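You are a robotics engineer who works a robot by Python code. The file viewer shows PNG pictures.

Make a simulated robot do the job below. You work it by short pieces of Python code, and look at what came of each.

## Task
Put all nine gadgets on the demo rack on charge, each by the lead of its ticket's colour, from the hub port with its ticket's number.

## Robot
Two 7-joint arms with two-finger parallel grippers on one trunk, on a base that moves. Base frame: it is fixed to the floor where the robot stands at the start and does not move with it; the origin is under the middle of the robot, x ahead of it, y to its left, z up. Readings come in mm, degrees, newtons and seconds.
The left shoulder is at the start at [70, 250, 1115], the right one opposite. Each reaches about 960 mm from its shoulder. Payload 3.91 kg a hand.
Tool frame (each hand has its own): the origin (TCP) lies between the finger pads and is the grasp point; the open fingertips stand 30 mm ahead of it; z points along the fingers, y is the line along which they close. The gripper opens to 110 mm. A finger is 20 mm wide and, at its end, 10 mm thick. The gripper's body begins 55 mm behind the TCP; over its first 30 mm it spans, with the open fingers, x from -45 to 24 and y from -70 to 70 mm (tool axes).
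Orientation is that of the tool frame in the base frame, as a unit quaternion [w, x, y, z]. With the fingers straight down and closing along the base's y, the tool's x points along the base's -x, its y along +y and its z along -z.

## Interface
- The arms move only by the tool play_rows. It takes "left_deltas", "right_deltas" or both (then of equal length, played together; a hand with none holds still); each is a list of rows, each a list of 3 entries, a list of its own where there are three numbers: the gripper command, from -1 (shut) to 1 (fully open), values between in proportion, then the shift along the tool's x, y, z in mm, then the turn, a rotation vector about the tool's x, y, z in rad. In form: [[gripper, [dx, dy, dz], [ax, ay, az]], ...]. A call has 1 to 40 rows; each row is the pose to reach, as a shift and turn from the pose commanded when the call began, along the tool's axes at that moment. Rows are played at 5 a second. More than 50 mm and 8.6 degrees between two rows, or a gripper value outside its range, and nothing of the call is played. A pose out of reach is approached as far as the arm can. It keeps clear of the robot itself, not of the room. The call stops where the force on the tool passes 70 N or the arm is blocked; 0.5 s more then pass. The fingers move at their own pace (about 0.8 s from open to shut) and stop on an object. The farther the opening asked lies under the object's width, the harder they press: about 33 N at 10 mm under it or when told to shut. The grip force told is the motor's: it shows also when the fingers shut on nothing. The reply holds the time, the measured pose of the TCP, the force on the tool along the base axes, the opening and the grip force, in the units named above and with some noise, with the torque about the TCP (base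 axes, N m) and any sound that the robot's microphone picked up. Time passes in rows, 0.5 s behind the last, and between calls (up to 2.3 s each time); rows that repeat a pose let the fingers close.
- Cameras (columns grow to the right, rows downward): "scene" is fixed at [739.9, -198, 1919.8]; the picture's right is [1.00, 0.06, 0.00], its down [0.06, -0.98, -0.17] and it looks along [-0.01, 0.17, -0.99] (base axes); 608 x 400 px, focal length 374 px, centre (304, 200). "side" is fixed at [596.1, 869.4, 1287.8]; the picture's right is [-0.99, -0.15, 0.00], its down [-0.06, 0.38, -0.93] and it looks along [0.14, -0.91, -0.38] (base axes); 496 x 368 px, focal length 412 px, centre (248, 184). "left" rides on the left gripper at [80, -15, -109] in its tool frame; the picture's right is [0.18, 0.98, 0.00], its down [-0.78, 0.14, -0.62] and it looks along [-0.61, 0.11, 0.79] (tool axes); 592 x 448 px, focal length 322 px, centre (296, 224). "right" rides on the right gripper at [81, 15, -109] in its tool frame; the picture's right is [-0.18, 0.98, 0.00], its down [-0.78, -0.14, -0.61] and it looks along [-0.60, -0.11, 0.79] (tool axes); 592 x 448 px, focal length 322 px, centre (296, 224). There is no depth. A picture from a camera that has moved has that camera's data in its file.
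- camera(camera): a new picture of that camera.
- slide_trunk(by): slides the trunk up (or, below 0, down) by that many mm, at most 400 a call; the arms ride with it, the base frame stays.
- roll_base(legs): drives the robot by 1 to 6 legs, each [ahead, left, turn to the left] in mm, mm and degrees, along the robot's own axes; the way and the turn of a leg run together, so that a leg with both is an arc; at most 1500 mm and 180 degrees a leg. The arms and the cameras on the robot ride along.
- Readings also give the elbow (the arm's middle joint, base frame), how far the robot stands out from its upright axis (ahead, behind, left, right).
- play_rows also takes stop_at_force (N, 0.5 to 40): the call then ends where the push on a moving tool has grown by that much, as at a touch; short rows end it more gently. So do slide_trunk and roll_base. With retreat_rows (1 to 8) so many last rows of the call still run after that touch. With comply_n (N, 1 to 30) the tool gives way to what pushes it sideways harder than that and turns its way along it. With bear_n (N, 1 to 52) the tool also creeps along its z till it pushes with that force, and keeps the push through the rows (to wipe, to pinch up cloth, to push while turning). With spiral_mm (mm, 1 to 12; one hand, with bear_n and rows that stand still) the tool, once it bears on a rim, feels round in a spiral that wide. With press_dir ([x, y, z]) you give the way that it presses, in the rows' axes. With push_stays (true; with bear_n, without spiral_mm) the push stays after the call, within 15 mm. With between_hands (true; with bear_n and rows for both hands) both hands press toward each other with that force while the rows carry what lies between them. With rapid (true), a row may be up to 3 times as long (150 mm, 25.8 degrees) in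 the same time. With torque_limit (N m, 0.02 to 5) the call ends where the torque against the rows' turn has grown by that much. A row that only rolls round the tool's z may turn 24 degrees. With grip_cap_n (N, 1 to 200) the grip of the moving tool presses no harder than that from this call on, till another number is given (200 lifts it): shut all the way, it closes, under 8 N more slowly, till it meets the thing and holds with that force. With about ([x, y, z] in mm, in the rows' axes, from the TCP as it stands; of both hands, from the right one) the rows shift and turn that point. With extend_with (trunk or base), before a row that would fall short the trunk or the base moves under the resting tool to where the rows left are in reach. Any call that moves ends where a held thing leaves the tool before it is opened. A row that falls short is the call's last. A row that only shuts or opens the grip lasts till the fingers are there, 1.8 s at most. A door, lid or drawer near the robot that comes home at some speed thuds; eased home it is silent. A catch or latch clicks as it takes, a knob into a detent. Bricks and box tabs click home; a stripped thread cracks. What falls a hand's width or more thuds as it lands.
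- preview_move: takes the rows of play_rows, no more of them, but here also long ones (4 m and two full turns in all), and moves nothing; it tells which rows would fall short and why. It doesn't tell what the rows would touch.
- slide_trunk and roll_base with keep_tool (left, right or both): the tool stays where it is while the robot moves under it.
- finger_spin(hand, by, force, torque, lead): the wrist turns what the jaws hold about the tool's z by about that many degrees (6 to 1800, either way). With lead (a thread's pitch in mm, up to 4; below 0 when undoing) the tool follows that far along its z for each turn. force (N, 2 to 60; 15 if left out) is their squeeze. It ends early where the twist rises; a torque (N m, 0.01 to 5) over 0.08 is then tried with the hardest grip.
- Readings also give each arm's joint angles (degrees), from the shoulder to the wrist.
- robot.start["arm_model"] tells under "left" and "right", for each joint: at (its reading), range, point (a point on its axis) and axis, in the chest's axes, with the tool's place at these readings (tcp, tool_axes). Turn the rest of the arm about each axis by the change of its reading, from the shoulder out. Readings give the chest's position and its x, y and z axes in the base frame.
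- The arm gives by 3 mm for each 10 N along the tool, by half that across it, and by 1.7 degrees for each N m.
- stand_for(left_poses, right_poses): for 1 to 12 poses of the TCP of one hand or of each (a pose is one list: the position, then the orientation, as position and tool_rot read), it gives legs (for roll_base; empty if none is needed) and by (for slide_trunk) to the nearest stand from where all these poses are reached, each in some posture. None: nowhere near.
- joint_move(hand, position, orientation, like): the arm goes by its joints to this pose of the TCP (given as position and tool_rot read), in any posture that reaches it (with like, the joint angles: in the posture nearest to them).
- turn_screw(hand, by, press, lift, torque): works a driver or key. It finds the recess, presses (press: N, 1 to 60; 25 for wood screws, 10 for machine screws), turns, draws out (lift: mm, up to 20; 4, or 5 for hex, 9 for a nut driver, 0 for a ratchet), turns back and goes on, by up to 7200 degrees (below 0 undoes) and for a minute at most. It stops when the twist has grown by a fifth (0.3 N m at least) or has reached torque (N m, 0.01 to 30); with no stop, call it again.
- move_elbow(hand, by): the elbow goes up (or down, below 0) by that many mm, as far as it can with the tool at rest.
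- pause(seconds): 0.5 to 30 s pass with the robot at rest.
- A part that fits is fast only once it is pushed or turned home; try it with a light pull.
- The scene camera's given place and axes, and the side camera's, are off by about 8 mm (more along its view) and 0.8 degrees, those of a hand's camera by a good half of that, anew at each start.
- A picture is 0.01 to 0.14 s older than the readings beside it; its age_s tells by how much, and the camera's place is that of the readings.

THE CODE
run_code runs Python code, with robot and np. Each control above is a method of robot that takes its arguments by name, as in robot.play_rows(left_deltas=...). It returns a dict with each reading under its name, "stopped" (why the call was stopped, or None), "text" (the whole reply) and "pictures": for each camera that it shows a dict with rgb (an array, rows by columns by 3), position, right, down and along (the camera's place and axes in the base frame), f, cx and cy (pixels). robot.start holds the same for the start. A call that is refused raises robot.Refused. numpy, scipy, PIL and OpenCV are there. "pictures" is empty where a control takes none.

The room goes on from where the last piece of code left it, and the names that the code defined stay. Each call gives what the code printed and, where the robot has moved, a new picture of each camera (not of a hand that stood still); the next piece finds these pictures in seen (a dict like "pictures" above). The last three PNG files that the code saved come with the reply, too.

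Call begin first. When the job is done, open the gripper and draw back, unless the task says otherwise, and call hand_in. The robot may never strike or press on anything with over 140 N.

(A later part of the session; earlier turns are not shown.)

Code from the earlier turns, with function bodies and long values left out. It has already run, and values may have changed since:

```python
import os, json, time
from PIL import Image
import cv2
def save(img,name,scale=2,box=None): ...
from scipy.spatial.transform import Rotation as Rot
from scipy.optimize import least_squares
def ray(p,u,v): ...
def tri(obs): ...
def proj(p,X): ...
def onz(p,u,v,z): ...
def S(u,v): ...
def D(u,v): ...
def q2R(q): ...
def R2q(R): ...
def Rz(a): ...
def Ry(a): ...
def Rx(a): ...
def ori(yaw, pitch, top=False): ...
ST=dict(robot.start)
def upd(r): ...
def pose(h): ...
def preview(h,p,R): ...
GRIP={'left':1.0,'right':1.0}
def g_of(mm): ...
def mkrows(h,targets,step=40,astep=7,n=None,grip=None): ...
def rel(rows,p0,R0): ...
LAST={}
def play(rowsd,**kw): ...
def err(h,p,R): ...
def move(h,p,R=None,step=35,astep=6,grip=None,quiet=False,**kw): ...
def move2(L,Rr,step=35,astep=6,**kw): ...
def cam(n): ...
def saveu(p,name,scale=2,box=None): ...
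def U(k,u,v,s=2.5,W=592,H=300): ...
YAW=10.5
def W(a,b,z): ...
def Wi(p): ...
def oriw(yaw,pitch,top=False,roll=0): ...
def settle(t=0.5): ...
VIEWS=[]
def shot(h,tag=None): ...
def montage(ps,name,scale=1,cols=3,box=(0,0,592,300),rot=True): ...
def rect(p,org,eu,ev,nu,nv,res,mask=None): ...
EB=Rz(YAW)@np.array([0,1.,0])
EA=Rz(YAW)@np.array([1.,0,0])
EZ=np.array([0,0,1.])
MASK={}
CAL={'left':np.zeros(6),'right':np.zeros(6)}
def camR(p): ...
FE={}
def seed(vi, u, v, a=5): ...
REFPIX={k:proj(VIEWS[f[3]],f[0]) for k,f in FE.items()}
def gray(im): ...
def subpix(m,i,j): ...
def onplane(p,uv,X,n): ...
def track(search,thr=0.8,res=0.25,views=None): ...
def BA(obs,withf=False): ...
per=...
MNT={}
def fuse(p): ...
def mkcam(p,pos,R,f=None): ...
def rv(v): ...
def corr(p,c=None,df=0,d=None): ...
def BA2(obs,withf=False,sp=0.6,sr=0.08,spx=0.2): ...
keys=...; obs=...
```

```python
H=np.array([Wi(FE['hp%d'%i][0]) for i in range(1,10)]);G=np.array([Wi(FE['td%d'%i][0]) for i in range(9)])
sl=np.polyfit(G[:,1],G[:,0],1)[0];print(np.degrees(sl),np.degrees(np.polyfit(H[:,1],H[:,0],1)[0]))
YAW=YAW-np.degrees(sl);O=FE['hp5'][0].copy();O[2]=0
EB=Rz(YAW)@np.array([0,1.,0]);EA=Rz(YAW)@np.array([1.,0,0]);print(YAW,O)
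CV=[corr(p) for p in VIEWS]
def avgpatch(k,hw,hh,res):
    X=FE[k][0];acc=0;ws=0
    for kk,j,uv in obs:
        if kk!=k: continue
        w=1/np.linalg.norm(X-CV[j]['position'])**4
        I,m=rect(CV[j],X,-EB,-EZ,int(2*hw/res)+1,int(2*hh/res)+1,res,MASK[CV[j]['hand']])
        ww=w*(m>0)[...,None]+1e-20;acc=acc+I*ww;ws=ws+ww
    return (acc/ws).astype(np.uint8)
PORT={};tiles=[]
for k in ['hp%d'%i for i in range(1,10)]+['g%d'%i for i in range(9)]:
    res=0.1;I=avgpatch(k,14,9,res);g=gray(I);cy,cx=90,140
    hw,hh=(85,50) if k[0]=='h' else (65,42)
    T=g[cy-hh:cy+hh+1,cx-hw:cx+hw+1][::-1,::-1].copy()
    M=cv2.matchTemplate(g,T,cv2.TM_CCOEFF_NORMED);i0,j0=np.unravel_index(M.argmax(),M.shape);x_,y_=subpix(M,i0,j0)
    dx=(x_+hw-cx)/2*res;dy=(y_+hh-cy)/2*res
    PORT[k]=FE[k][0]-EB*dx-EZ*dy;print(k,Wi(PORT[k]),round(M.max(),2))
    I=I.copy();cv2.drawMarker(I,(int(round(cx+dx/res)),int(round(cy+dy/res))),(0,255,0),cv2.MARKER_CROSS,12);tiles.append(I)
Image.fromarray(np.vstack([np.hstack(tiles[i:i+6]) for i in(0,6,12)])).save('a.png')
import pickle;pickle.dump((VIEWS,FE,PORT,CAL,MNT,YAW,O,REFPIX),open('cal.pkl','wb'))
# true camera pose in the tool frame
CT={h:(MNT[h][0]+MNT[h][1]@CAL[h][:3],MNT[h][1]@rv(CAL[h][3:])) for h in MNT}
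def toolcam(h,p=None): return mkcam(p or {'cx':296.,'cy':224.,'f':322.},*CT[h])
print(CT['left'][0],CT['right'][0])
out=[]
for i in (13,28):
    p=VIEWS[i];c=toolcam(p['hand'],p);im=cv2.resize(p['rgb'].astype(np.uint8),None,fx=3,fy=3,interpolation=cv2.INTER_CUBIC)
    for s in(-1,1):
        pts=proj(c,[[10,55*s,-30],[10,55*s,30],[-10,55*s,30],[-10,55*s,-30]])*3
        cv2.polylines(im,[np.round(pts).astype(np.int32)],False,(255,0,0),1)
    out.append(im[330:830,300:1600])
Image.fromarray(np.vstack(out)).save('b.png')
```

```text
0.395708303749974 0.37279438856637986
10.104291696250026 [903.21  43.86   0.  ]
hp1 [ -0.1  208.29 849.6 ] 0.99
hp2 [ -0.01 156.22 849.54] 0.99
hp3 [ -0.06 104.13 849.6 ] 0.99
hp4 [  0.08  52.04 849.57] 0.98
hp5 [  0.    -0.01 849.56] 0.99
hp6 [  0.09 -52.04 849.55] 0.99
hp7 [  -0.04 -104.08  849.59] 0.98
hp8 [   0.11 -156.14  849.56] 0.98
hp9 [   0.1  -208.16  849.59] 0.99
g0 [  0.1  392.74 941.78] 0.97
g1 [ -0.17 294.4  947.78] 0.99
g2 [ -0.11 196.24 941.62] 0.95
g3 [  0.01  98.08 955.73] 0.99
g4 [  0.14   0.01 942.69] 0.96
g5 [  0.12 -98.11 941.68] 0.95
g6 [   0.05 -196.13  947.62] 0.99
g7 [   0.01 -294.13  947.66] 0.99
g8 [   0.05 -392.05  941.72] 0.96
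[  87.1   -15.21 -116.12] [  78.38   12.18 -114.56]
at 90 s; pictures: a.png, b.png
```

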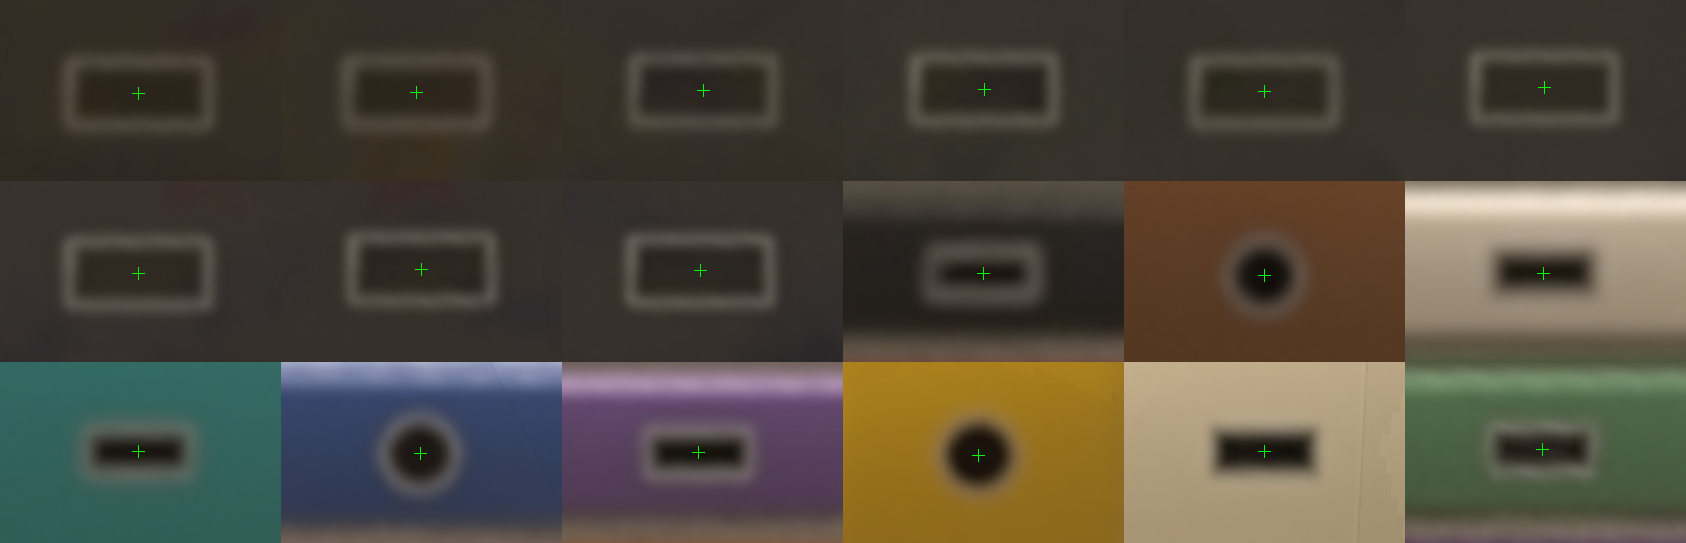

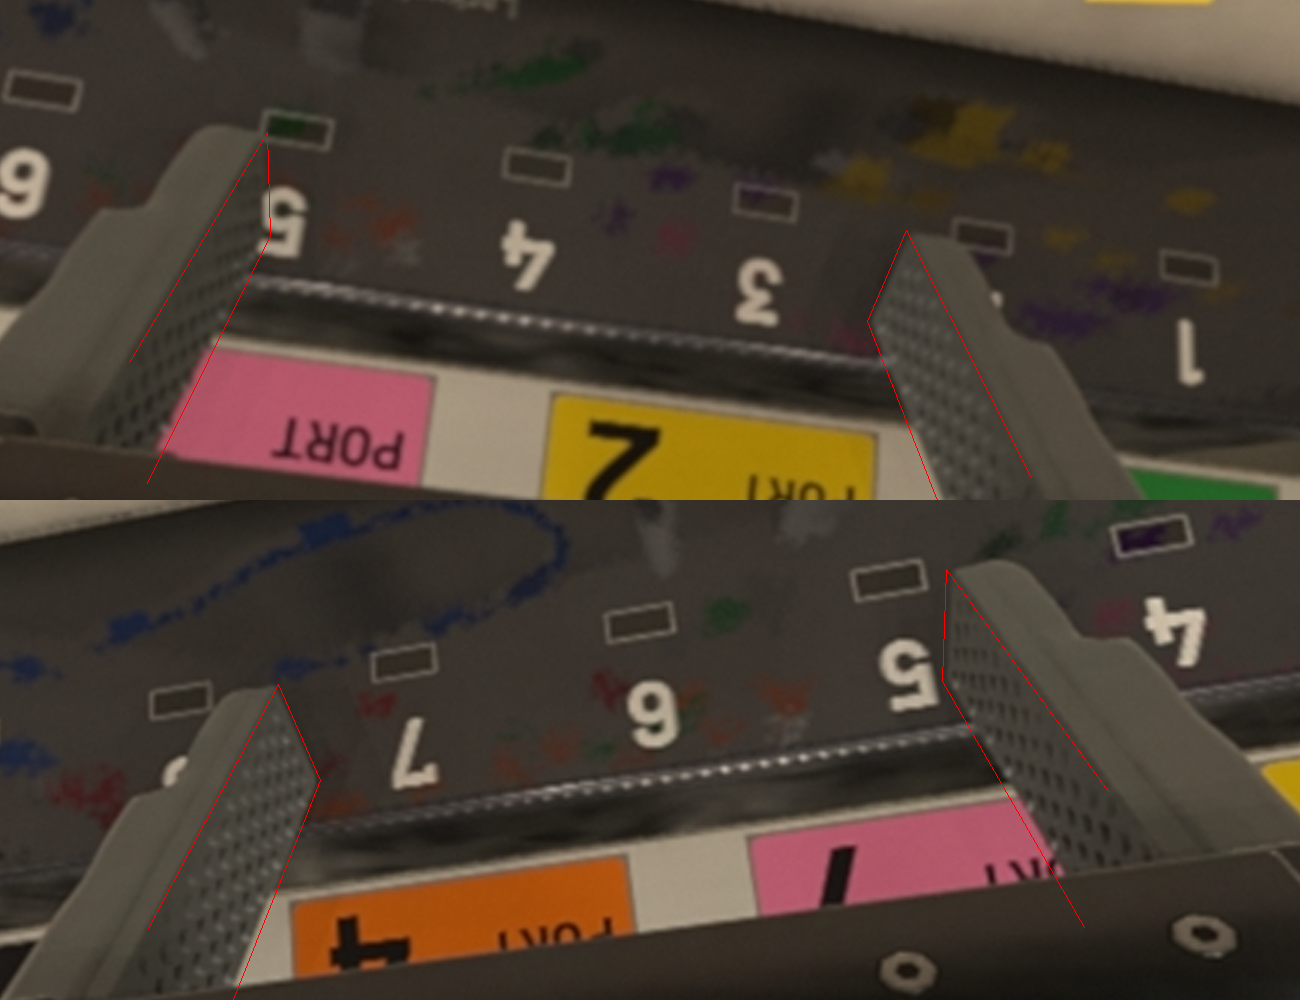

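```python
def shot(h,tag=None,keep=None):
    settle(); p=dict(cam(h)); p['hand']=h; p['tp'],p['tR']=pose(h); p['tag']=tag; p['open']=ST[h+'_opening']
    return corr(p)
TV=[]
for h,s in(('left',1),('right',-1)):
    for a,b,z in [(-230,300,1000),(-100,300,1000),(-100,150,1000),(-230,150,1000),(-230,0,1000),(-100,0,1000)]:
        r=move(h,W(a,b*s,z),oriw(0,0),quiet=True)
        if r['stopped']: break
        TV.append(shot(h))
    print(ST[h+'_joint angles'])
    move(h,W(-250,330*s,1150),oriw(0,25),quiet=True)
def ortho(ps,z=802,a0=-170,b0=0,wa=400,wb=960,res=0.55,masks=True):
    nu,nv=int(wb/res),int(wa/res);org=W(a0,b0,z);best=np.zeros((nv,nu));out=np.zeros((nv,nu,3),np.uint8)
    uu,vv=np.meshgrid((np.arange(nu)-(nu-1)/2)*res,(np.arange(nv)-(nv-1)/2)*res);X=org-uu[...,None]*EB-vv[...,None]*EA
    for p in ps:
        I,m=rect(p,org,-EB,-EA,nu,nv,res,MASK[p['hand']]);d=X-p['position']
        w=(m>0)*(d@p['along']>0)/np.linalg.norm(d,axis=2);k=w>best;out[k]=I[k];best[k]=w[k]
    out=out.copy()
    for b in np.arange(-500,501,50):
        u=int((b0-b)/res+(nu-1)/2)
        if 0<=u<nu: cv2.line(out,(u,nv-8),(u,nv),(255,255,255),1);cv2.putText(out,str(b),(u-15,nv-12),0,0.45,(255,255,0),1)
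    for a in np.arange(-400,51,50):
        v=int((a0-a)/res+(nv-1)/2)
        if 0<=v<nv: cv2.line(out,(0,v),(8,v),(255,255,255),1);cv2.putText(out,str(a),(10,v+5),0,0.45,(255,255,0),1)
    return out
Image.fromarray(ortho(TV)).save('a.png'); montage(TV,'b.png')
```

```text
[85.5, 14.7, -91.3, 82.6, -94.4, 86.8, -112.2]
[85.3, 16.2, -91.2, 83.4, -94.3, 87.0, -112.0]
at 121 s; pictures: scene, right, side, a.png, b.png
```

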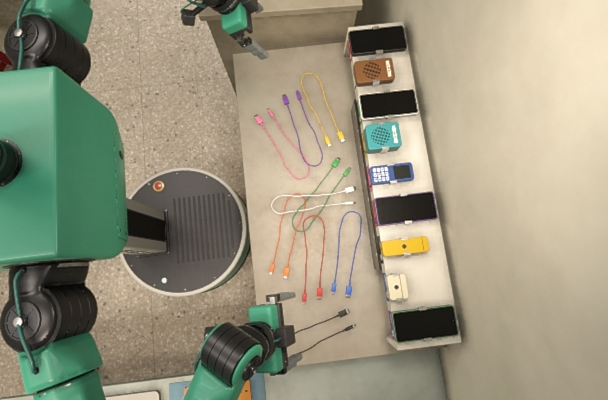

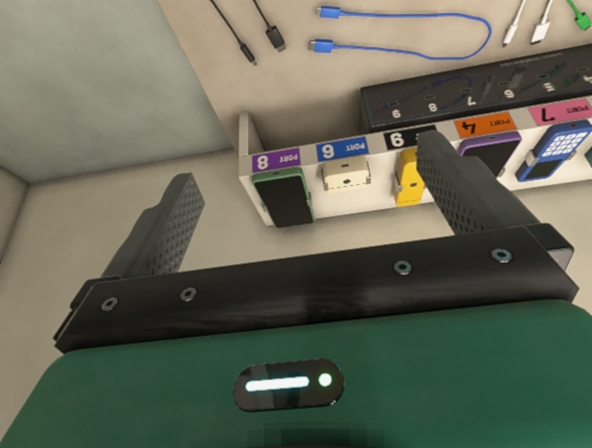

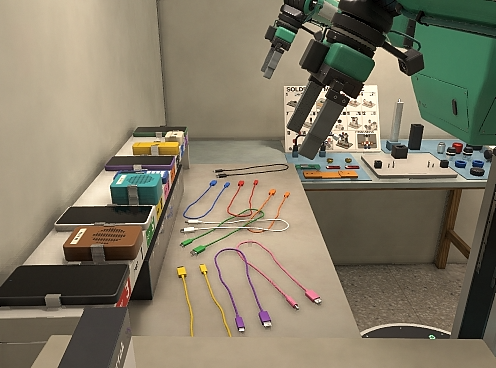

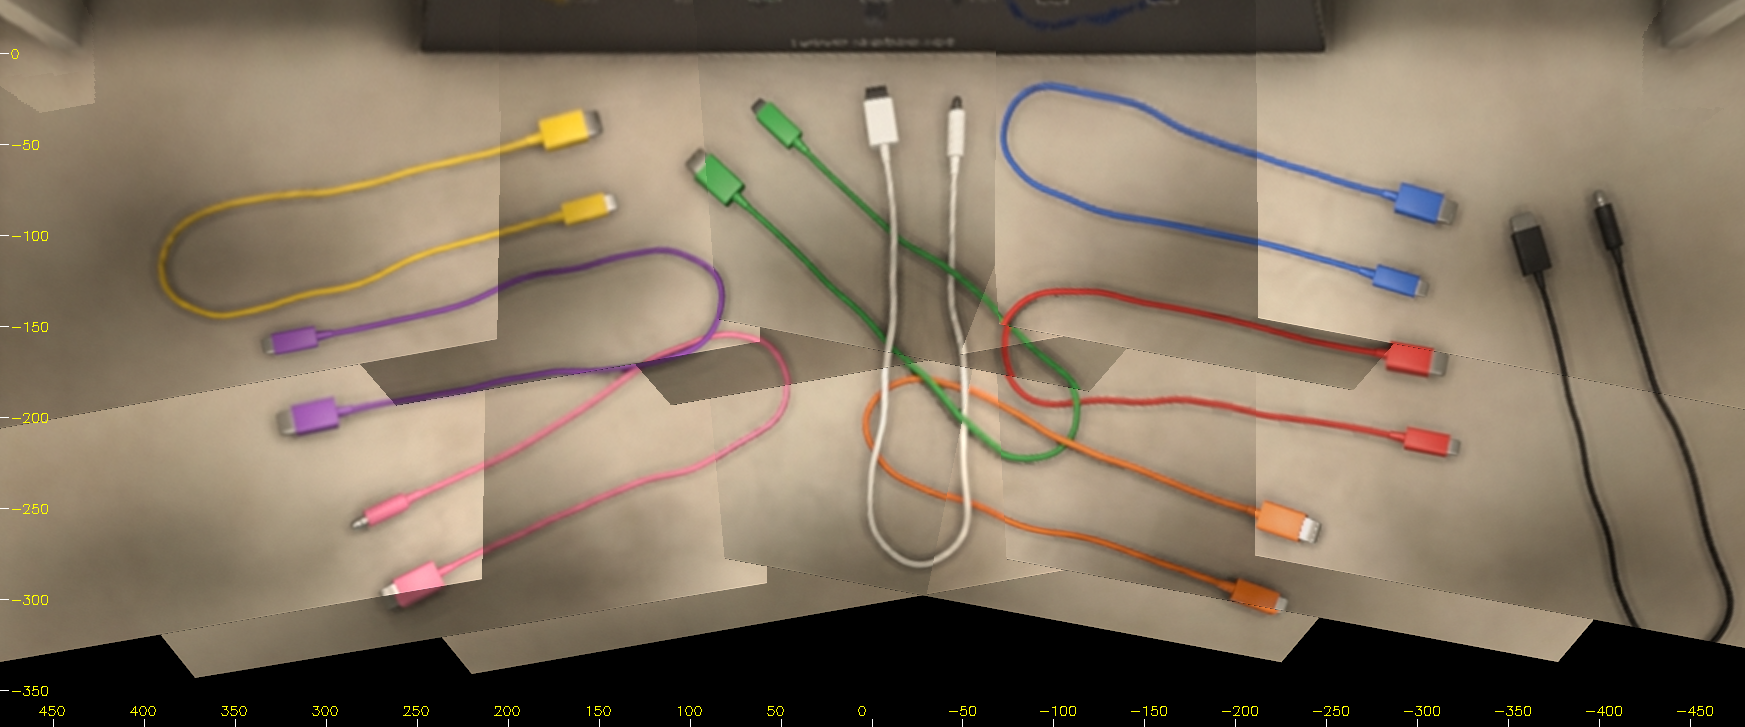

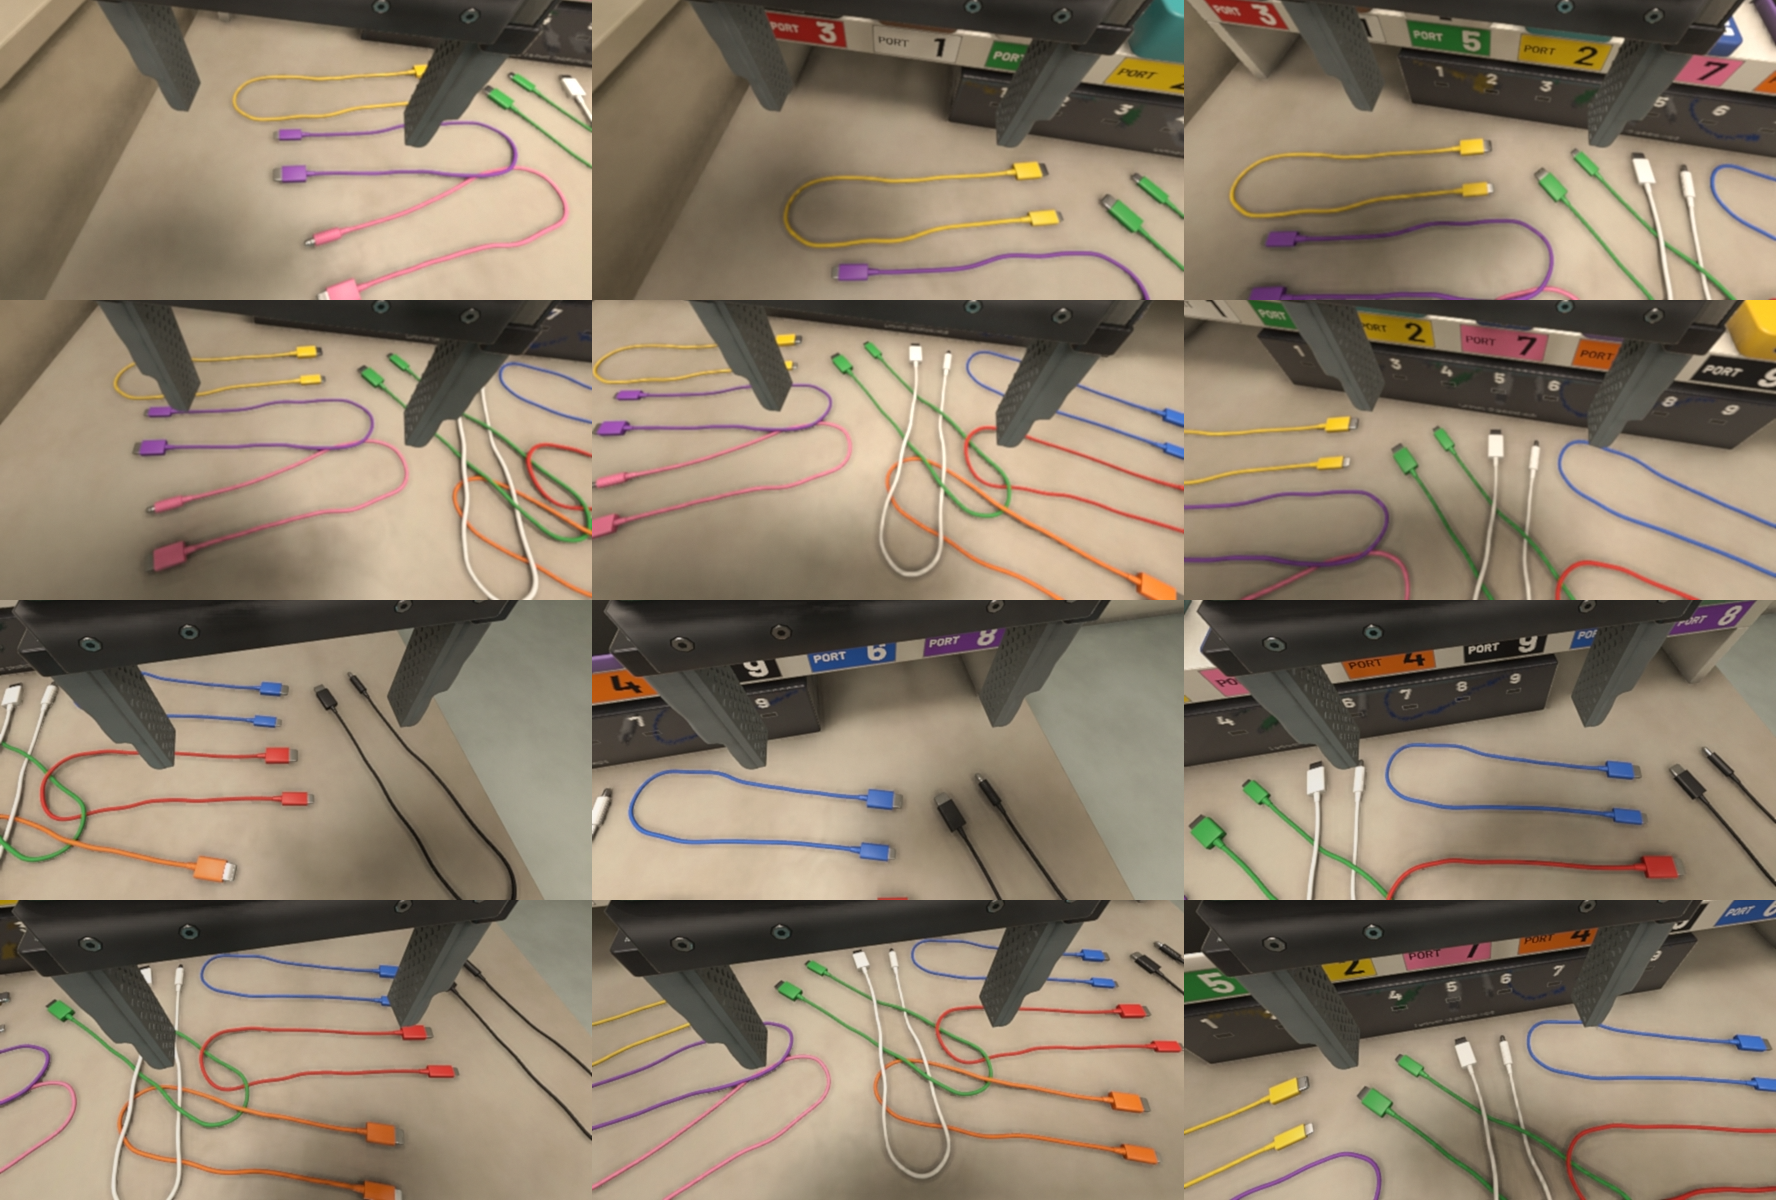

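```python
def sect(w,h,r,n=3):
    r=min(r,w/2-1e-3,h/2-1e-3);P_=[]
    for k,(sy,sz) in enumerate([(1,1),(-1,1),(-1,-1),(1,-1)]):
        for t in np.linspace(0,np.pi/2,n+1)+k*np.pi/2: P_.append([sy*(w/2-r)+r*np.cos(t),sz*(h/2-r)+r*np.sin(t)])
    return np.array(P_)
def prism(x0,x1,s0,s1=None):
    s1=s0 if s1 is None else s1
    A=np.c_[np.full(len(s0),x0),s0];B=np.c_[np.full(len(s0),x1),s1];F=[(A[::-1],np.array([-1.,0,0])),(B,np.array([1.,0,0]))]
    for i in range(len(A)):
        j=(i+1)%len(A);e=s0[j]-s0[i]
        if np.linalg.norm(e)<0.02: continue
        F.append((np.array([A[i],A[j],B[j],B[i]]),np.array([0,e[1],-e[0]])/np.linalg.norm(e)))
    return F
# plug frame: origin at the middle of the body's front face, x toward the tip, z up
def plugparts(d):
    L,w,h,sl,sw,sh=d[:6];rnd=d[6]
    return [(2,prism(-L-9,-L,sect(4,4,9,2),sect(5,5,9,2))),(0,prism(-L,0,sect(w,h,99 if rnd else 1.0,3 if rnd else 2))),(1,prism(0,sl,sect(sw,sh,99 if rnd else 0.8,3 if rnd else 1)))]
def poly(img,uv,col):
    cv2.fillConvexPoly(img,np.round(uv*16).astype(np.int32),col,cv2.LINE_8,4)
def render(c,T,Rm,d,box,ss=6,occl=None):
    u0,v0,u1,v1=box;I=np.zeros(((v1-v0)*ss,(u1-u0)*ss),np.uint8);o=(c['position']-T)@Rm;parts=plugparts(d);lut=np.zeros((256,12),np.float32);k=0
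    order=[0,1,2] if o[0]>0 else ([2,1,0] if o[0]<-d[0] else [0,2,1])
    for i in order:
        m,F=parts[i]
        for pts,n in F:
            if (o-pts[0])@n<=0: continue
            k+=1;lut[k,4*m]=1;lut[k,4*m+1:4*m+4]=n
            poly(I,(proj(c,T+pts@Rm.T)-[u0,v0])*ss-0.5,k)
    B=lut[I[...],:].reshape(v1-v0,ss,u1-u0,ss,12).mean((1,3))
    return B
def bbox(c,T,Rm,d,m=5):
    pts=np.array([[x,y,z] for x in(-d[0]-4,d[3]) for y in(-d[1]/2,d[1]/2) for z in(-d[2]/2,d[2]/2)]);uv=proj(c,T+pts@Rm.T)
    lo=np.maximum(np.floor(uv.min(0)-m),0).astype(int);hi=np.minimum(np.ceil(uv.max(0)+m),[592,448]).astype(int)
    if (hi-lo).min()<6: return None
    box=(lo[0],lo[1],hi[0],hi[1]);M=np.zeros((hi[1]-lo[1],hi[0]-lo[0]),np.uint8)
    cv2.fillConvexPoly(M,cv2.convexHull(np.round(uv-lo).astype(np.int32)),1);M=cv2.dilate(M,cv2.getStructuringElement(cv2.MORPH_ELLIPSE,(2*m+1,2*m+1)))
    return box,M>0
def photo(c,T,Rm,d,box,M,sig=0.8,extra=0):
    B=render(c,T,Rm,d,box);B=cv2.GaussianBlur(B[...,:4].copy(),(0,0),sig),cv2.GaussianBlur(B[...,4:8].copy(),(0,0),sig),cv2.GaussianBlur(B[...,8:].copy(),(0,0),sig)
    cov=B[0][...,0]+B[1][...,0]+B[2][...,0];bg=1-cov;hh,ww=cov.shape;yy,xx=np.mgrid[0:hh,0:ww]
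    A=np.concatenate([B[0],B[1],B[2],np.stack([bg,bg*(xx/ww-.5),bg*(yy/hh-.5)],-1)],-1)[M].astype(float)
    Y=c['rgb'][box[1]:box[3],box[0]:box[2]].astype(np.float32)
    if extra: Y=cv2.GaussianBlur(Y,(0,0),extra)
    Y=Y[M];Y=np.c_[Y.mean(1)*0.6,(Y[:,0]-Y[:,1]),(Y[:,2]-Y[:,1])]
    co=np.linalg.solve(A.T@A+np.diag([1e-3,.3,.3,.3]*3+[1e-3,1e-2,1e-2]),A.T@Y)
    return (A@co-Y).ravel()
def lm(fun,x0,h,iters=8):
    x=np.array(x0,float);h=np.array(h,float);lam=1e-2;r=fun(x)
    for it in range(iters):
        J=np.stack([(fun(x+h[i]*e)-fun(x-h[i]*e))/2 for i,e in enumerate(np.eye(len(x)))],1);Hh=J.T@J;g=J.T@r;ok=False
        for t in range(4):
            dx=-np.linalg.solve(Hh+lam*np.diag(np.diag(Hh))+1e-6*np.eye(len(x)),g)*h;r2=fun(x+dx)
            if r2@r2<r@r: x=x+dx;r=r2;lam/=3;ok=True;break
            lam*=8
        if not ok or np.abs(dx/h).max()<0.08: break
    return x,float(np.sqrt(np.mean(r**2)))
def PR(yaw,pitch=0,roll=0): return Rz(YAW+yaw)@Ry(-pitch)@Rx(roll)
def visible(c,T,Rm,d,maxd=330):
    if np.linalg.norm(T-c['position'])>maxd or (T-c['position'])@c['along']<30: return False
    uv=proj(c,T+np.array([[d[3]+2,0,0],[-d[0]-2,0,0],[-d[0]/2,d[1]/2+1,0],[-d[0]/2,-d[1]/2-1,0]])@Rm.T)
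    if uv.min()<2 or uv[:,0].max()>589 or uv[:,1].max()>445: return False
    return all(MASK[c['hand']][int(v),int(u)]>0 for u,v in uv)
def overlay(c,T,Rm,d,size=300,m=None):
    ce=proj(c,T+Rm@np.array([-d[0]/3,0,0]));m=m or int(26*322/np.linalg.norm(T-c['position']));u0,v0=int(ce[0]-m),int(ce[1]-m);s=size/(2*m)
    im=np.array(Image.fromarray(c['rgb'].astype(np.uint8)).crop((u0,v0,u0+2*m,v0+2*m)).resize((size,size),Image.BICUBIC))
    for mat,F in plugparts(d)[1:]:
        uv=(proj(c,T+np.vstack([f[0] for f in F[:2]])@Rm.T)-[u0,v0])*s-0.5
        cv2.polylines(im,[cv2.convexHull(np.round(uv*16).astype(np.int32))],True,(0,255,255) if mat==0 else (255,0,255),1,cv2.LINE_AA,4)
    return im[::-1,::-1]
def tilesave(ims,name,cols=6):
    ims=list(ims);ims+=[np.zeros_like(ims[0])]*((-len(ims))%cols if len(ims)>cols else 0)
    Image.fromarray(np.vstack([np.hstack(ims[i:i+cols]) for i in range(0,len(ims),cols)])).save(name)
def fitplug(cs,x0,d,free=(0,1,3),dims=False,maxd=330,nmax=8):
    # x: a,b,z,yaw,pitch,roll in the rack frame
    x=np.array(x0,float);d=np.array(d,float);free=list(free)
    cs=[c for c in cs if visible(c,W(*x[:3]),PR(*x[3:]),d,maxd)];cs=sorted(cs,key=lambda c:np.linalg.norm(W(*x[:3])-c['position']))[:nmax]
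    if not cs: print('not visible');return x,d,cs,0
    for m,sig,ex,hs in((9,2.2,2,3),(4,0.8,0,1)):
        bs=[bbox(c,W(*x[:3]),PR(*x[3:]),d,m) for c in cs];nd=6 if dims and not ex else 0
        def fun(y):
            xx=x.copy();xx[free]=y[:len(free)];dd=d.copy();dd[:nd]=y[len(free):]
            return np.concatenate([photo(c,W(*xx[:3]),PR(*xx[3:]),dd,*b,sig,ex) for c,b in zip(cs,bs)])
        y,rms=lm(fun,np.r_[x[free],d[:nd]],np.r_[np.array([.25,.25,.25,1.2,1.5,2.5])[free]*hs,[.4]*nd])
        x[free]=y[:len(free)];d[:nd]=y[len(free):]
    return x,d,cs,rms
DIM={'A':[24,16,8,9,12,4.5,0],'C':[23,12,6.5,6,8.3,2.6,0],'B':[25,9,9,7,5,5,1]}
ALL=[corr(p) for p in VIEWS]+TV
t=time.time();tl=[]
for nm,k,x0 in(('yA','A',(-39,158,803.5,-78,0,0)),('yC','C',(-83,147,803,-78,0,0)),('gA','A',(-61,94,803.5,45,0,0))):
    x,d,cs,rms=fitplug(ALL,x0,DIM[k],(0,1,2,3),True);print(nm,x,d,len(cs),rms,time.time()-t)
    tl+=[overlay(c,W(*x[:3]),PR(*x[3:]),d) for c in cs[:6]]
tilesave(tl,'a.png')
Image.fromarray(np.hstack([ortho([TV[i]],802,-190,-60,160,180,0.2) for i in(10,4)])).save('b.png')
```

```text
yA [-39.82 157.35 804.22 -74.97   0.     0.  ] [24.24 15.9   6.72  7.85 12.8   4.88  0.  ] 4 6.76890727561026 6.492402791976929
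yC [-82.61 146.25 803.67 -74.92   0.     0.  ] [23.83 11.93  5.17  7.33  9.09  2.66  0.  ] 2 6.547902019311831 9.80628252029419
gA [-61.78  92.9  803.5   47.39   0.     0.  ] [24.34 15.44  7.54  7.41 13.19  3.82  0.  ] 4 5.980618203511366 15.803879261016846
at 121 s; pictures: a.png, b.png
```

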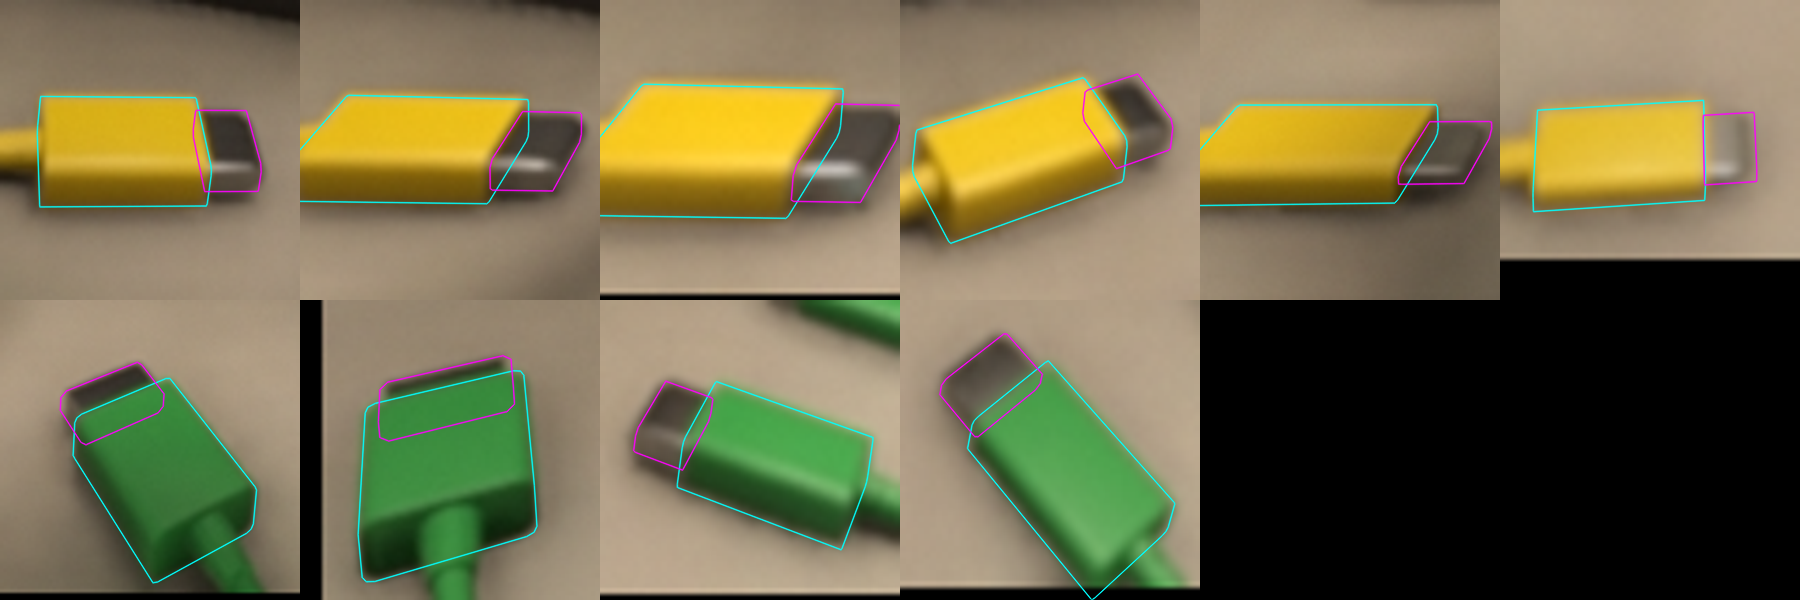

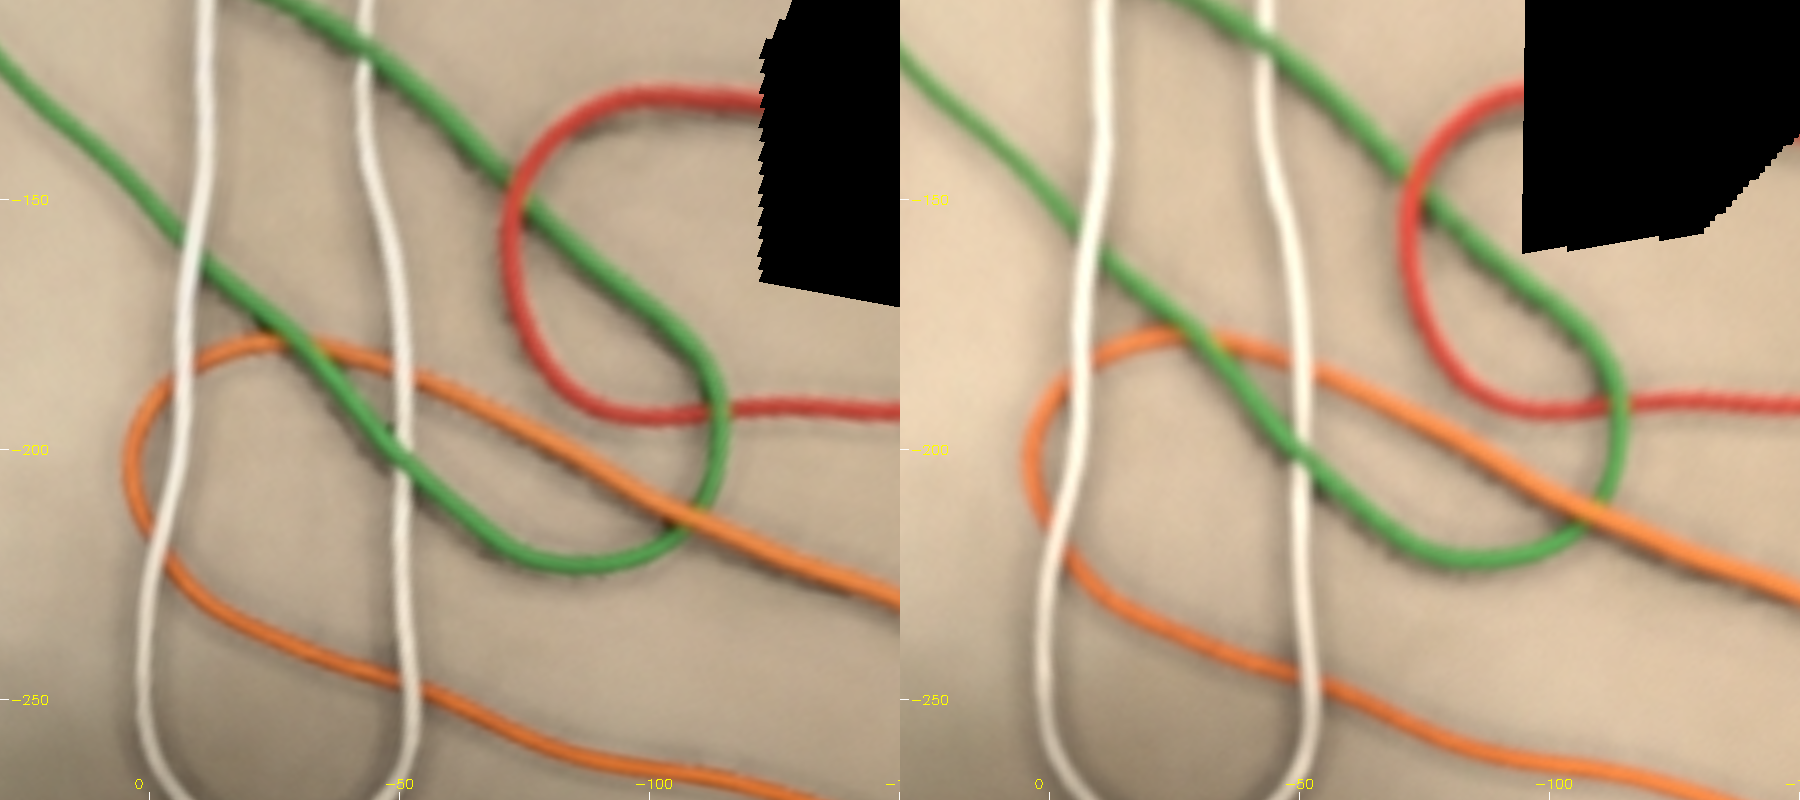

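```python
TPL={}
def mktpl(res=0.33):
    CV=[corr(p) for p in VIEWS]
    for k,(X,hw,hh,vi) in FE.items():
        js=[j for kk,j,uv in obs if kk==k];j=min(js,key=lambda j:np.linalg.norm(CV[j]['position']-X)/((X-CV[j]['position'])@EA/np.linalg.norm(CV[j]['position']-X)))
        TPL[k]=gray(rect(CV[j],X,-EB,-EZ,2*int(hw/res)+1,2*int(hh/res)+1,res))
mktpl()
def localize(c,res=0.33,S_=9):
    ob=[]
    for k,T in TPL.items():
        X=FE[k][0];d=X-c['position'];dist=np.linalg.norm(d)
        if d@c['along']<40 or dist>400 or d@EA/dist<0.4: continue
        uv=proj(c,X)
        if not(8<uv[0]<584 and 8<uv[1]<300): continue
        I=gray(rect(c,X,-EB,-EZ,T.shape[1]+2*S_,T.shape[0]+2*S_,res));M=cv2.matchTemplate(I,T,cv2.TM_CCOEFF_NORMED)
        i0,j0=np.unravel_index(M.argmax(),M.shape)
        if M[i0,j0]<0.88 or min(i0,j0)==0 or max(i0,j0)==2*S_: continue
        x,y=subpix(M,i0,j0);ob.append((X,proj(c,X-EB*(x-S_)*res-EZ*(y-S_)*res)))
    c['nloc']=len(ob)
    if len(ob)<3: return c
    X=np.array([o[0] for o in ob]);uv=np.array([o[1] for o in ob]);R=camR(c);tcp=c['tp']
    def mk(x): Q=rv(x[3:]);return mkcam(c,tcp+Q@(c['position']-tcp)+x[:3],Q@R)
    s=least_squares(lambda x:np.r_[((proj(mk(x),X)-uv)/0.12).ravel(),x[:3]/0.5,x[3:]/0.05],np.zeros(6),loss='soft_l1',f_scale=2)
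    q=mk(s.x);q['ladj']=s.x;q['lres']=float(np.median(np.abs(s.fun[:-6]))*0.12);return q
def toolof(c):
    t,M=CT[c['hand']];R=camR(c)@M.T;return c['position']-R@t,R
def camof(c,p,R):
    t,M=CT[c['hand']];return mkcam(c,p+R@t,R@M)
BEL={h:[*pose(h),4.0] for h in('left','right')}   # believed pose for the present command, variance
def bel(h): return BEL[h][0].copy(),BEL[h][1].copy()
def mkrows(h,targets,step=35,astep=6,n=None,grip=None):
    g=GRIP[h] if grip is None else grip;rows=[];pa,Ra=bel(h)
    for (p,R) in targets:
        p=np.array(p,float);R=Ra if R is None else R;v=Rot.from_matrix(Ra.T@R).as_rotvec()
        k=n or max(1,int(np.ceil(max(np.linalg.norm(p-pa)/step,np.degrees(np.linalg.norm(v))/astep))))
        rows+=[(g,pa+(p-pa)*i/k,Ra@Rot.from_rotvec(v*i/k).as_matrix()) for i in range(1,k+1)];pa,Ra=p,R
    return rows
def play(rowsd,**kw):
    n=max(len(v) for v in rowsd.values());rowsd={h:v+[v[-1]]*(n-len(v)) for h,v in rowsd.items()};i=0
    while i<n:
        r=upd(robot.play_rows(**{h+'_deltas':rel(v[i:i+40],*bel(h)) for h,v in rowsd.items()},**kw));LAST['r']=r
        for h,v in rowsd.items():
            g,p,R=v[min(i+39,n-1)];GRIP[h]=g;p0,R0=bel(h);e=err(h,p,R)
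            if r['stopped'] or 'bear_n' in kw or 'comply_n' in kw or np.linalg.norm(e[0])>8 or np.linalg.norm(e[1])>2: BEL[h]=[*pose(h),9.0]
            else: BEL[h]=[p.copy(),R.copy(),BEL[h][2]+0.01+(0.008*np.linalg.norm(p-p0))**2+(0.03*np.degrees(Rot.from_matrix(R0.T@R).magnitude()))**2]
        for k in r:
            if 'sound' in k or 'hear' in k: print('SOUND',k,r[k])
        if r['stopped']: print('STOPPED:',r['stopped']);break
        i+=40
    return r
def move(h,p,R=None,step=35,astep=6,grip=None,quiet=True,**kw):
    R=bel(h)[1] if R is None else R
    r=play({h:mkrows(h,[(p,R)],step,astep,grip=grip)},**kw);e=err(h,p,R)
    if not quiet or np.linalg.norm(e[0])>6 or np.linalg.norm(e[1])>1.5: print(h,'at',Wi(pose(h)[0]),'err',e[0],e[1],'F',ST[h+'_force'],'open',ST[h+'_opening'])
    return r
def look(h,say=False):
    c=localize(shot(h));p,R=toolof(c);var=0.03 if c['nloc']>=3 else 0.25
    pb,Rb,vb=BEL[h];e=p-pb
    if np.linalg.norm(e)>2.2: vb=max(vb,e@e)
    K=vb/(vb+var);BEL[h]=[pb+K*e,Rot.from_matrix([Rb,R]).mean([0.2,0.8]).as_matrix() if K<0.8 else R,vb*(1-K)]
    if say: print('look',h,'n',c['nloc'],c.get('lres'),'innov',e@Rz(YAW),np.degrees(Rot.from_matrix(R@Rb.T).as_rotvec()),'K %.2f'%K)
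    c['T']=bel(h)
    return c if c['nloc']>=3 else camof(c,*bel(h))
def grip(h,mm,n=2,**kw):
    p,R=bel(h);r=play({h:[(g_of(mm),p,R)]*n},**kw);return ST[h+'_opening'],ST[h+'_grip_force']
def prev(h,poses):
    p0,R0=bel(h);return robot.preview_move(**{h+'_deltas':rel([(GRIP[h],np.array(p,float),R) for p,R in poses],p0,R0)})['text']
def turnpath(h,p1,y0,y1,t0,t1,top=False,step=35,astep=6,grip=None):
    # straight way with the heading and lean changing evenly
    p0=bel(h)[0];p1=np.array(p1,float);k=int(np.ceil(max(np.linalg.norm(p1-p0)/step,np.hypot(y1-y0,t1-t0)/astep,1)));g=GRIP[h] if grip is None else grip
    return [(g,p0+(p1-p0)*i/k,oriw(y0+(y1-y0)*i/k,t0+(t1-t0)*i/k,top)) for i in range(1,k+1)]
DIM={'A':[24.2,16,7.5,7.7,12.5,4.5,0],'C':[24,12,5.6,7.2,8.6,2.6,0],'B':[25,9,9,7,5,5,1]}
look('left',1);look('right',1)
move('left',W(-150,170,1000),oriw(0,0));c=look('left',1)
move('left',W(-150,170,960),oriw(0,0));c=look('left',1)
move('left',W(-150,170,930),oriw(0,0));c1=look('left',1)
move('left',W(-140,170,930),oriw(0,0));c2=look('left',1)
print(prev('left',[(W(-140,170,930),oriw(105,0)),(W(-86,158,831),oriw(105,0)),(W(-150,300,950),oriw(50,0)),(W(-280,380,831),oriw(0,0))]))
x,d,cs,rms=fitplug([c,c1,c2],(-82.6,146.2,803,-75,0,0),DIM['C'],(0,1,3));print(x,rms,len(cs))
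tilesave([overlay(c,W(*x[:3]),PR(*x[3:]),d) for c in cs],'a.png')
```

```text
look left n 0 None innov [ 0.34  0.91 -0.51] [ 0.03 -0.05 -0.03] K 0.94
look right n 0 None innov [-0.73  0.29 -0.58] [0.11 0.03 0.05] K 0.94
look left n 3 0.020042569009305566 innov [-2.03  0.1  -1.12] [ 0.08  0.16 -0.2 ] K 0.99
look left n 1 None innov [ 1.11 -1.05 -1.14] [ 0.14 -0.18  0.25] K 0.35
look left n 0 None innov [ 1.6  -1.52  0.01] [-0.03  0.29 -0.  ] K 0.95
look left n 0 None innov [-1.25  0.36  1.95] [-0.04 -0.14  0.02] K 0.96
every row is in reach
[-83.07 145.91 803.   -75.34   0.     0.  ] 5.296778483179829 3
at 129 s; pictures: scene, left, side, a.png
```

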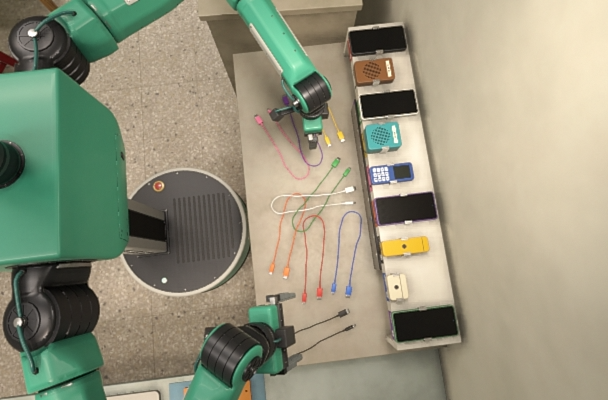

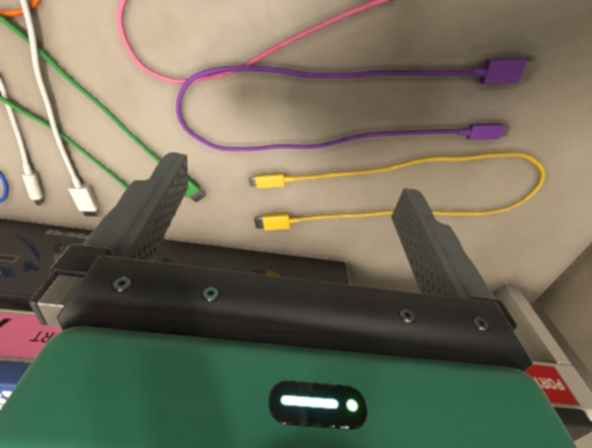

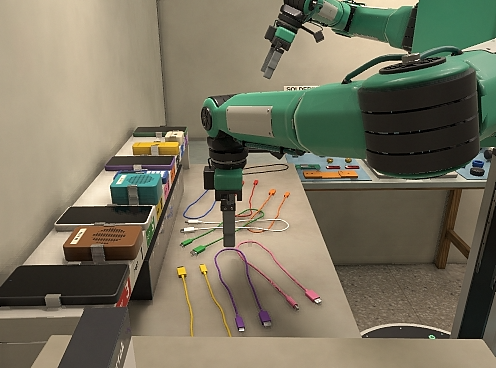

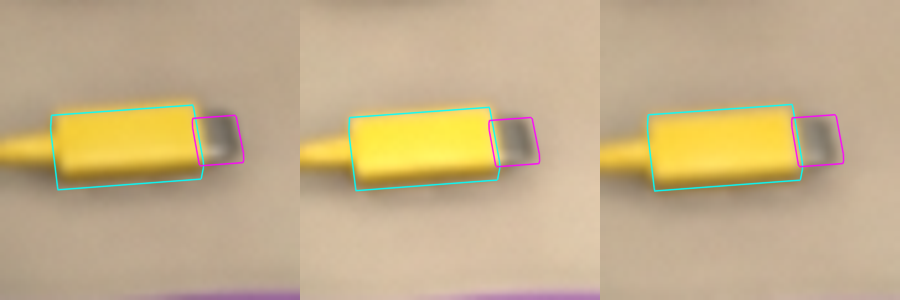

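```python
move('left',W(-140,120,930),oriw(0,35));look('left',1)
move('left',W(-100,100,910),oriw(0,35));look('left',1)
p0,R0=bel('left');cum=np.zeros(3)
for dv in [(0,0,0),(1,0,0),(1,0,0),(-1,0,0),(-1,0,0),(0,1,0),(0,1,0),(0,-1,0),(0,-1,0),(0,0,1),(0,0,1),(0,0,-1),(0,0,-1),(10,0,0),(10,0,0),(0,0,-10),(0,10,0),(-20,-10,10),(0,0,0)]:
    cum+=dv
    upd(robot.play_rows(left_deltas=[[1.0,list(map(float,R0.T@Rz(YAW)@np.array(dv,float))),[0,0,0]]]))
    raw=shot('left');c=localize(raw);p,R=toolof(c)
    print(dv,'true-cmd',(p-p0)@Rz(YAW)-cum,np.degrees(Rot.from_matrix(R@R0.T).as_rotvec()),'read-true',(toolof(raw)[0]-p)@Rz(YAW),c['nloc'],ST['chest position'])
BEL['left'][2]=9;look('left',1);
```

```text
look left n 14 0.02091412946791138 innov [-0.31  0.67 -1.44] [0.01 0.1  0.05] K 0.98
look left n 8 0.024358078231244917 innov [ 0.13 -0.46  0.66] [0.01 0.18 0.06] K 0.87
(0, 0, 0) true-cmd [0.12 0.25 0.26] [-0.01 -0.01  0.01] read-true [ 0.33 -0.35 -0.08] 8 [196.0, -81.2, 1241.2]
(1, 0, 0) true-cmd [ 0.15  0.45 -0.76] [ 0.01 -0.05 -0.  ] read-true [-0.06 -0.19  0.39] 8 [196.0, -81.2, 1241.2]
(1, 0, 0) true-cmd [ 0.31  0.57 -0.54] [-0.   -0.02  0.  ] read-true [ 0.04 -0.03  0.6 ] 8 [196.0, -81.2, 1241.2]
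(-1, 0, 0) true-cmd [ 0.43  0.9  -0.49] [ 0.01 -0.03  0.01] read-true [-0.18  0.27  0.55] 8 [196.0, -81.2, 1241.2]
(-1, 0, 0) true-cmd [ 0.4   0.35 -0.46] [ 0.01 -0.03  0.  ] read-true [-0.36  0.08 -0.33] 8 [196.0, -81.2, 1241.2]
(0, 1, 0) true-cmd [ 0.64  0.49 -0.29] [ 0.02 -0.04  0.01] read-true [-0.61  0.26  0.37] 8 [196.0, -81.2, 1241.2]
(0, 1, 0) true-cmd [ 0.86  0.86 -0.16] [ 0.01 -0.03 -0.  ] read-true [-0.26  0.69  0.39] 8 [196.0, -81.2, 1241.2]
(0, -1, 0) true-cmd [ 0.21  0.55 -0.31] [ 0.01 -0.05 -0.01] read-true [-0.68  0.24 -0.82] 7 [196.0, -81.1, 1241.2]
(0, -1, 0) true-cmd [ 0.27  0.87 -0.05] [ 0.01 -0.01  0.01] read-true [-0.65  0.13 -0.56] 8 [196.0, -81.1, 1241.2]
(0, 0, 1) true-cmd [0.42 1.07 0.24] [-0.    0.07  0.02] read-true [ 0.17 -0.42 -0.33] 9 [196.0, -81.1, 1241.2]
(0, 0, 1) true-cmd [0.54 1.33 0.19] [ 0.01 -0.01  0.02] read-true [-0.16 -0.36 -0.5 ] 9 [196.0, -81.2, 1241.2]
(0, 0, -1) true-cmd [0.46 0.66 0.16] [ 0.02 -0.06  0.  ] read-true [-0.04  0.1   0.26] 9 [196.0, -81.2, 1241.2]
(0, 0, -1) true-cmd [0.58 0.83 0.29] [ 0.01 -0.01  0.02] read-true [-0.73  0.12 -0.28] 8 [196.0, -81.2, 1241.2]
(10, 0, 0) true-cmd [ 0.32 -0.03  0.39] [ 0.01 -0.02  0.02] read-true [-0.15 -0.13 -0.12] 9 [196.1, -81.2, 1241.2]
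(10, 0, 0) true-cmd [ 0.32 -0.54  0.54] [0.02 0.   0.01] read-true [-0.07  0.21 -0.14] 10 [196.1, -81.2, 1241.2]
(0, 0, -10) true-cmd [ 0.39 -1.11  0.06] [-0.02  0.01 -0.05] read-true [ 0.39 -0.14 -0.08] 7 [196.1, -81.2, 1241.2]
(0, 10, 0) true-cmd [ 0.11 -0.23  0.3 ] [ 0.02 -0.02  0.04] read-true [-0.08  0.03  0.21] 8 [196.0, -81.0, 1241.2]
(-20, -10, 10) true-cmd [0.63 0.24 0.24] [ 0.02 -0.05  0.02] read-true [-0.42 -0.19 -0.29] 8 [196.0, -81.2, 1241.2]
(0, 0, 0) true-cmd [0.85 0.4  0.17] [ 0.02 -0.05  0.03] read-true [-0.53 -0.25 -0.22] 8 [196.0, -81.2, 1241.2]
look left n 8 0.021105465775377752 innov [0.82 0.38 0.16] [ 0.02 -0.05  0.03] K 1.00
at 152 s; pictures: scene, left, side
```

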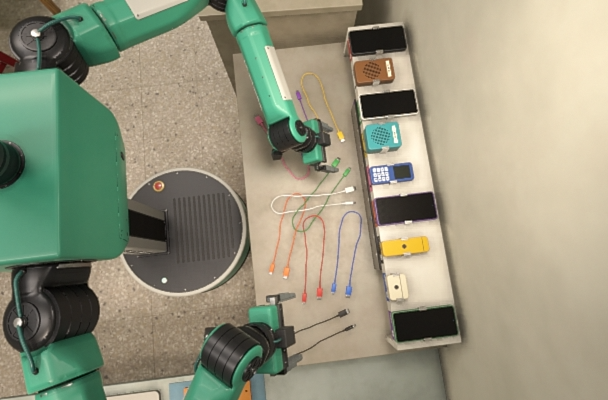

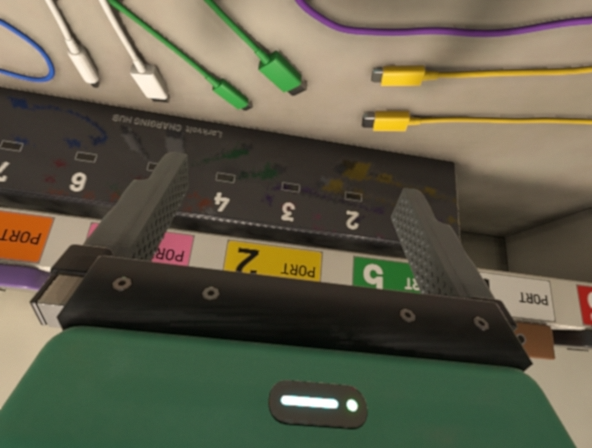

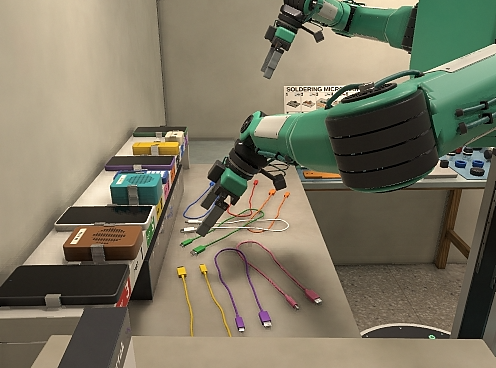

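```python
_play=play
def play(rowsd,**kw):
    r=_play(rowsd,**kw)
    for h in rowsd: BEL[h][2]+=0.12
    return r
def lowpt(p,R): return min((p+R@np.array([s*10,0,30.]))[2] for s in(-1,1))
def touchdown(h,dist=7,f=2.5,step=0.5):
    p,R=bel(h);n=int(dist/step)
    r=play({h:[(GRIP[h],p-EZ*step*(i+1),R) for i in range(n)]},stop_at_force=f)
    c=look(h);print('touch: lowest corner z %.2f'%lowpt(*bel(h)),'F',ST[h+'_force']);return r
h='left'
move(h,W(-140,160,940),oriw(0,0),grip=g_of(22))
play({h:turnpath(h,W(-120,160,920),0,104.8,0,0)})
yC=np.array([-82.8,146.1,803,-75.2,0,0])
g=W(*yC[:3])+PR(*yC[3:])@np.array([-13,0,0]);g[2]=800
move(h,g+EZ*65);c=look(h,1);move(h,g+EZ*45,step=8);c1=look(h,1);move(h,g+EZ*34,step=4);c2=look(h,1)
print(ST['left_force'],Wi(bel(h)[0]),Wi(g),ST['left_opening'])
tilesave([overlay(k,W(*yC[:3]),PR(*yC[3:]),DIM['C'],500,70) for k in(c,c1,c2)],'a.png')
```

```text
look left n 0 None innov [ 1.38 -0.16  0.47] [-0.03 -0.17 -0.23] K 0.98
look left n 0 None innov [-0.77 -0.03 -1.03] [ 0.01 -0.02  0.01] K 0.62
look left n 1 None innov [-0.34 -0.5  -0.75] [0.02 0.03 0.02] K 0.54
[0.6, -0.3, -0.7] [-86.3  158.4  833.59] [-86.12 158.67 800.  ] 22.1
at 162 s; pictures: scene, left, side, a.png
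```

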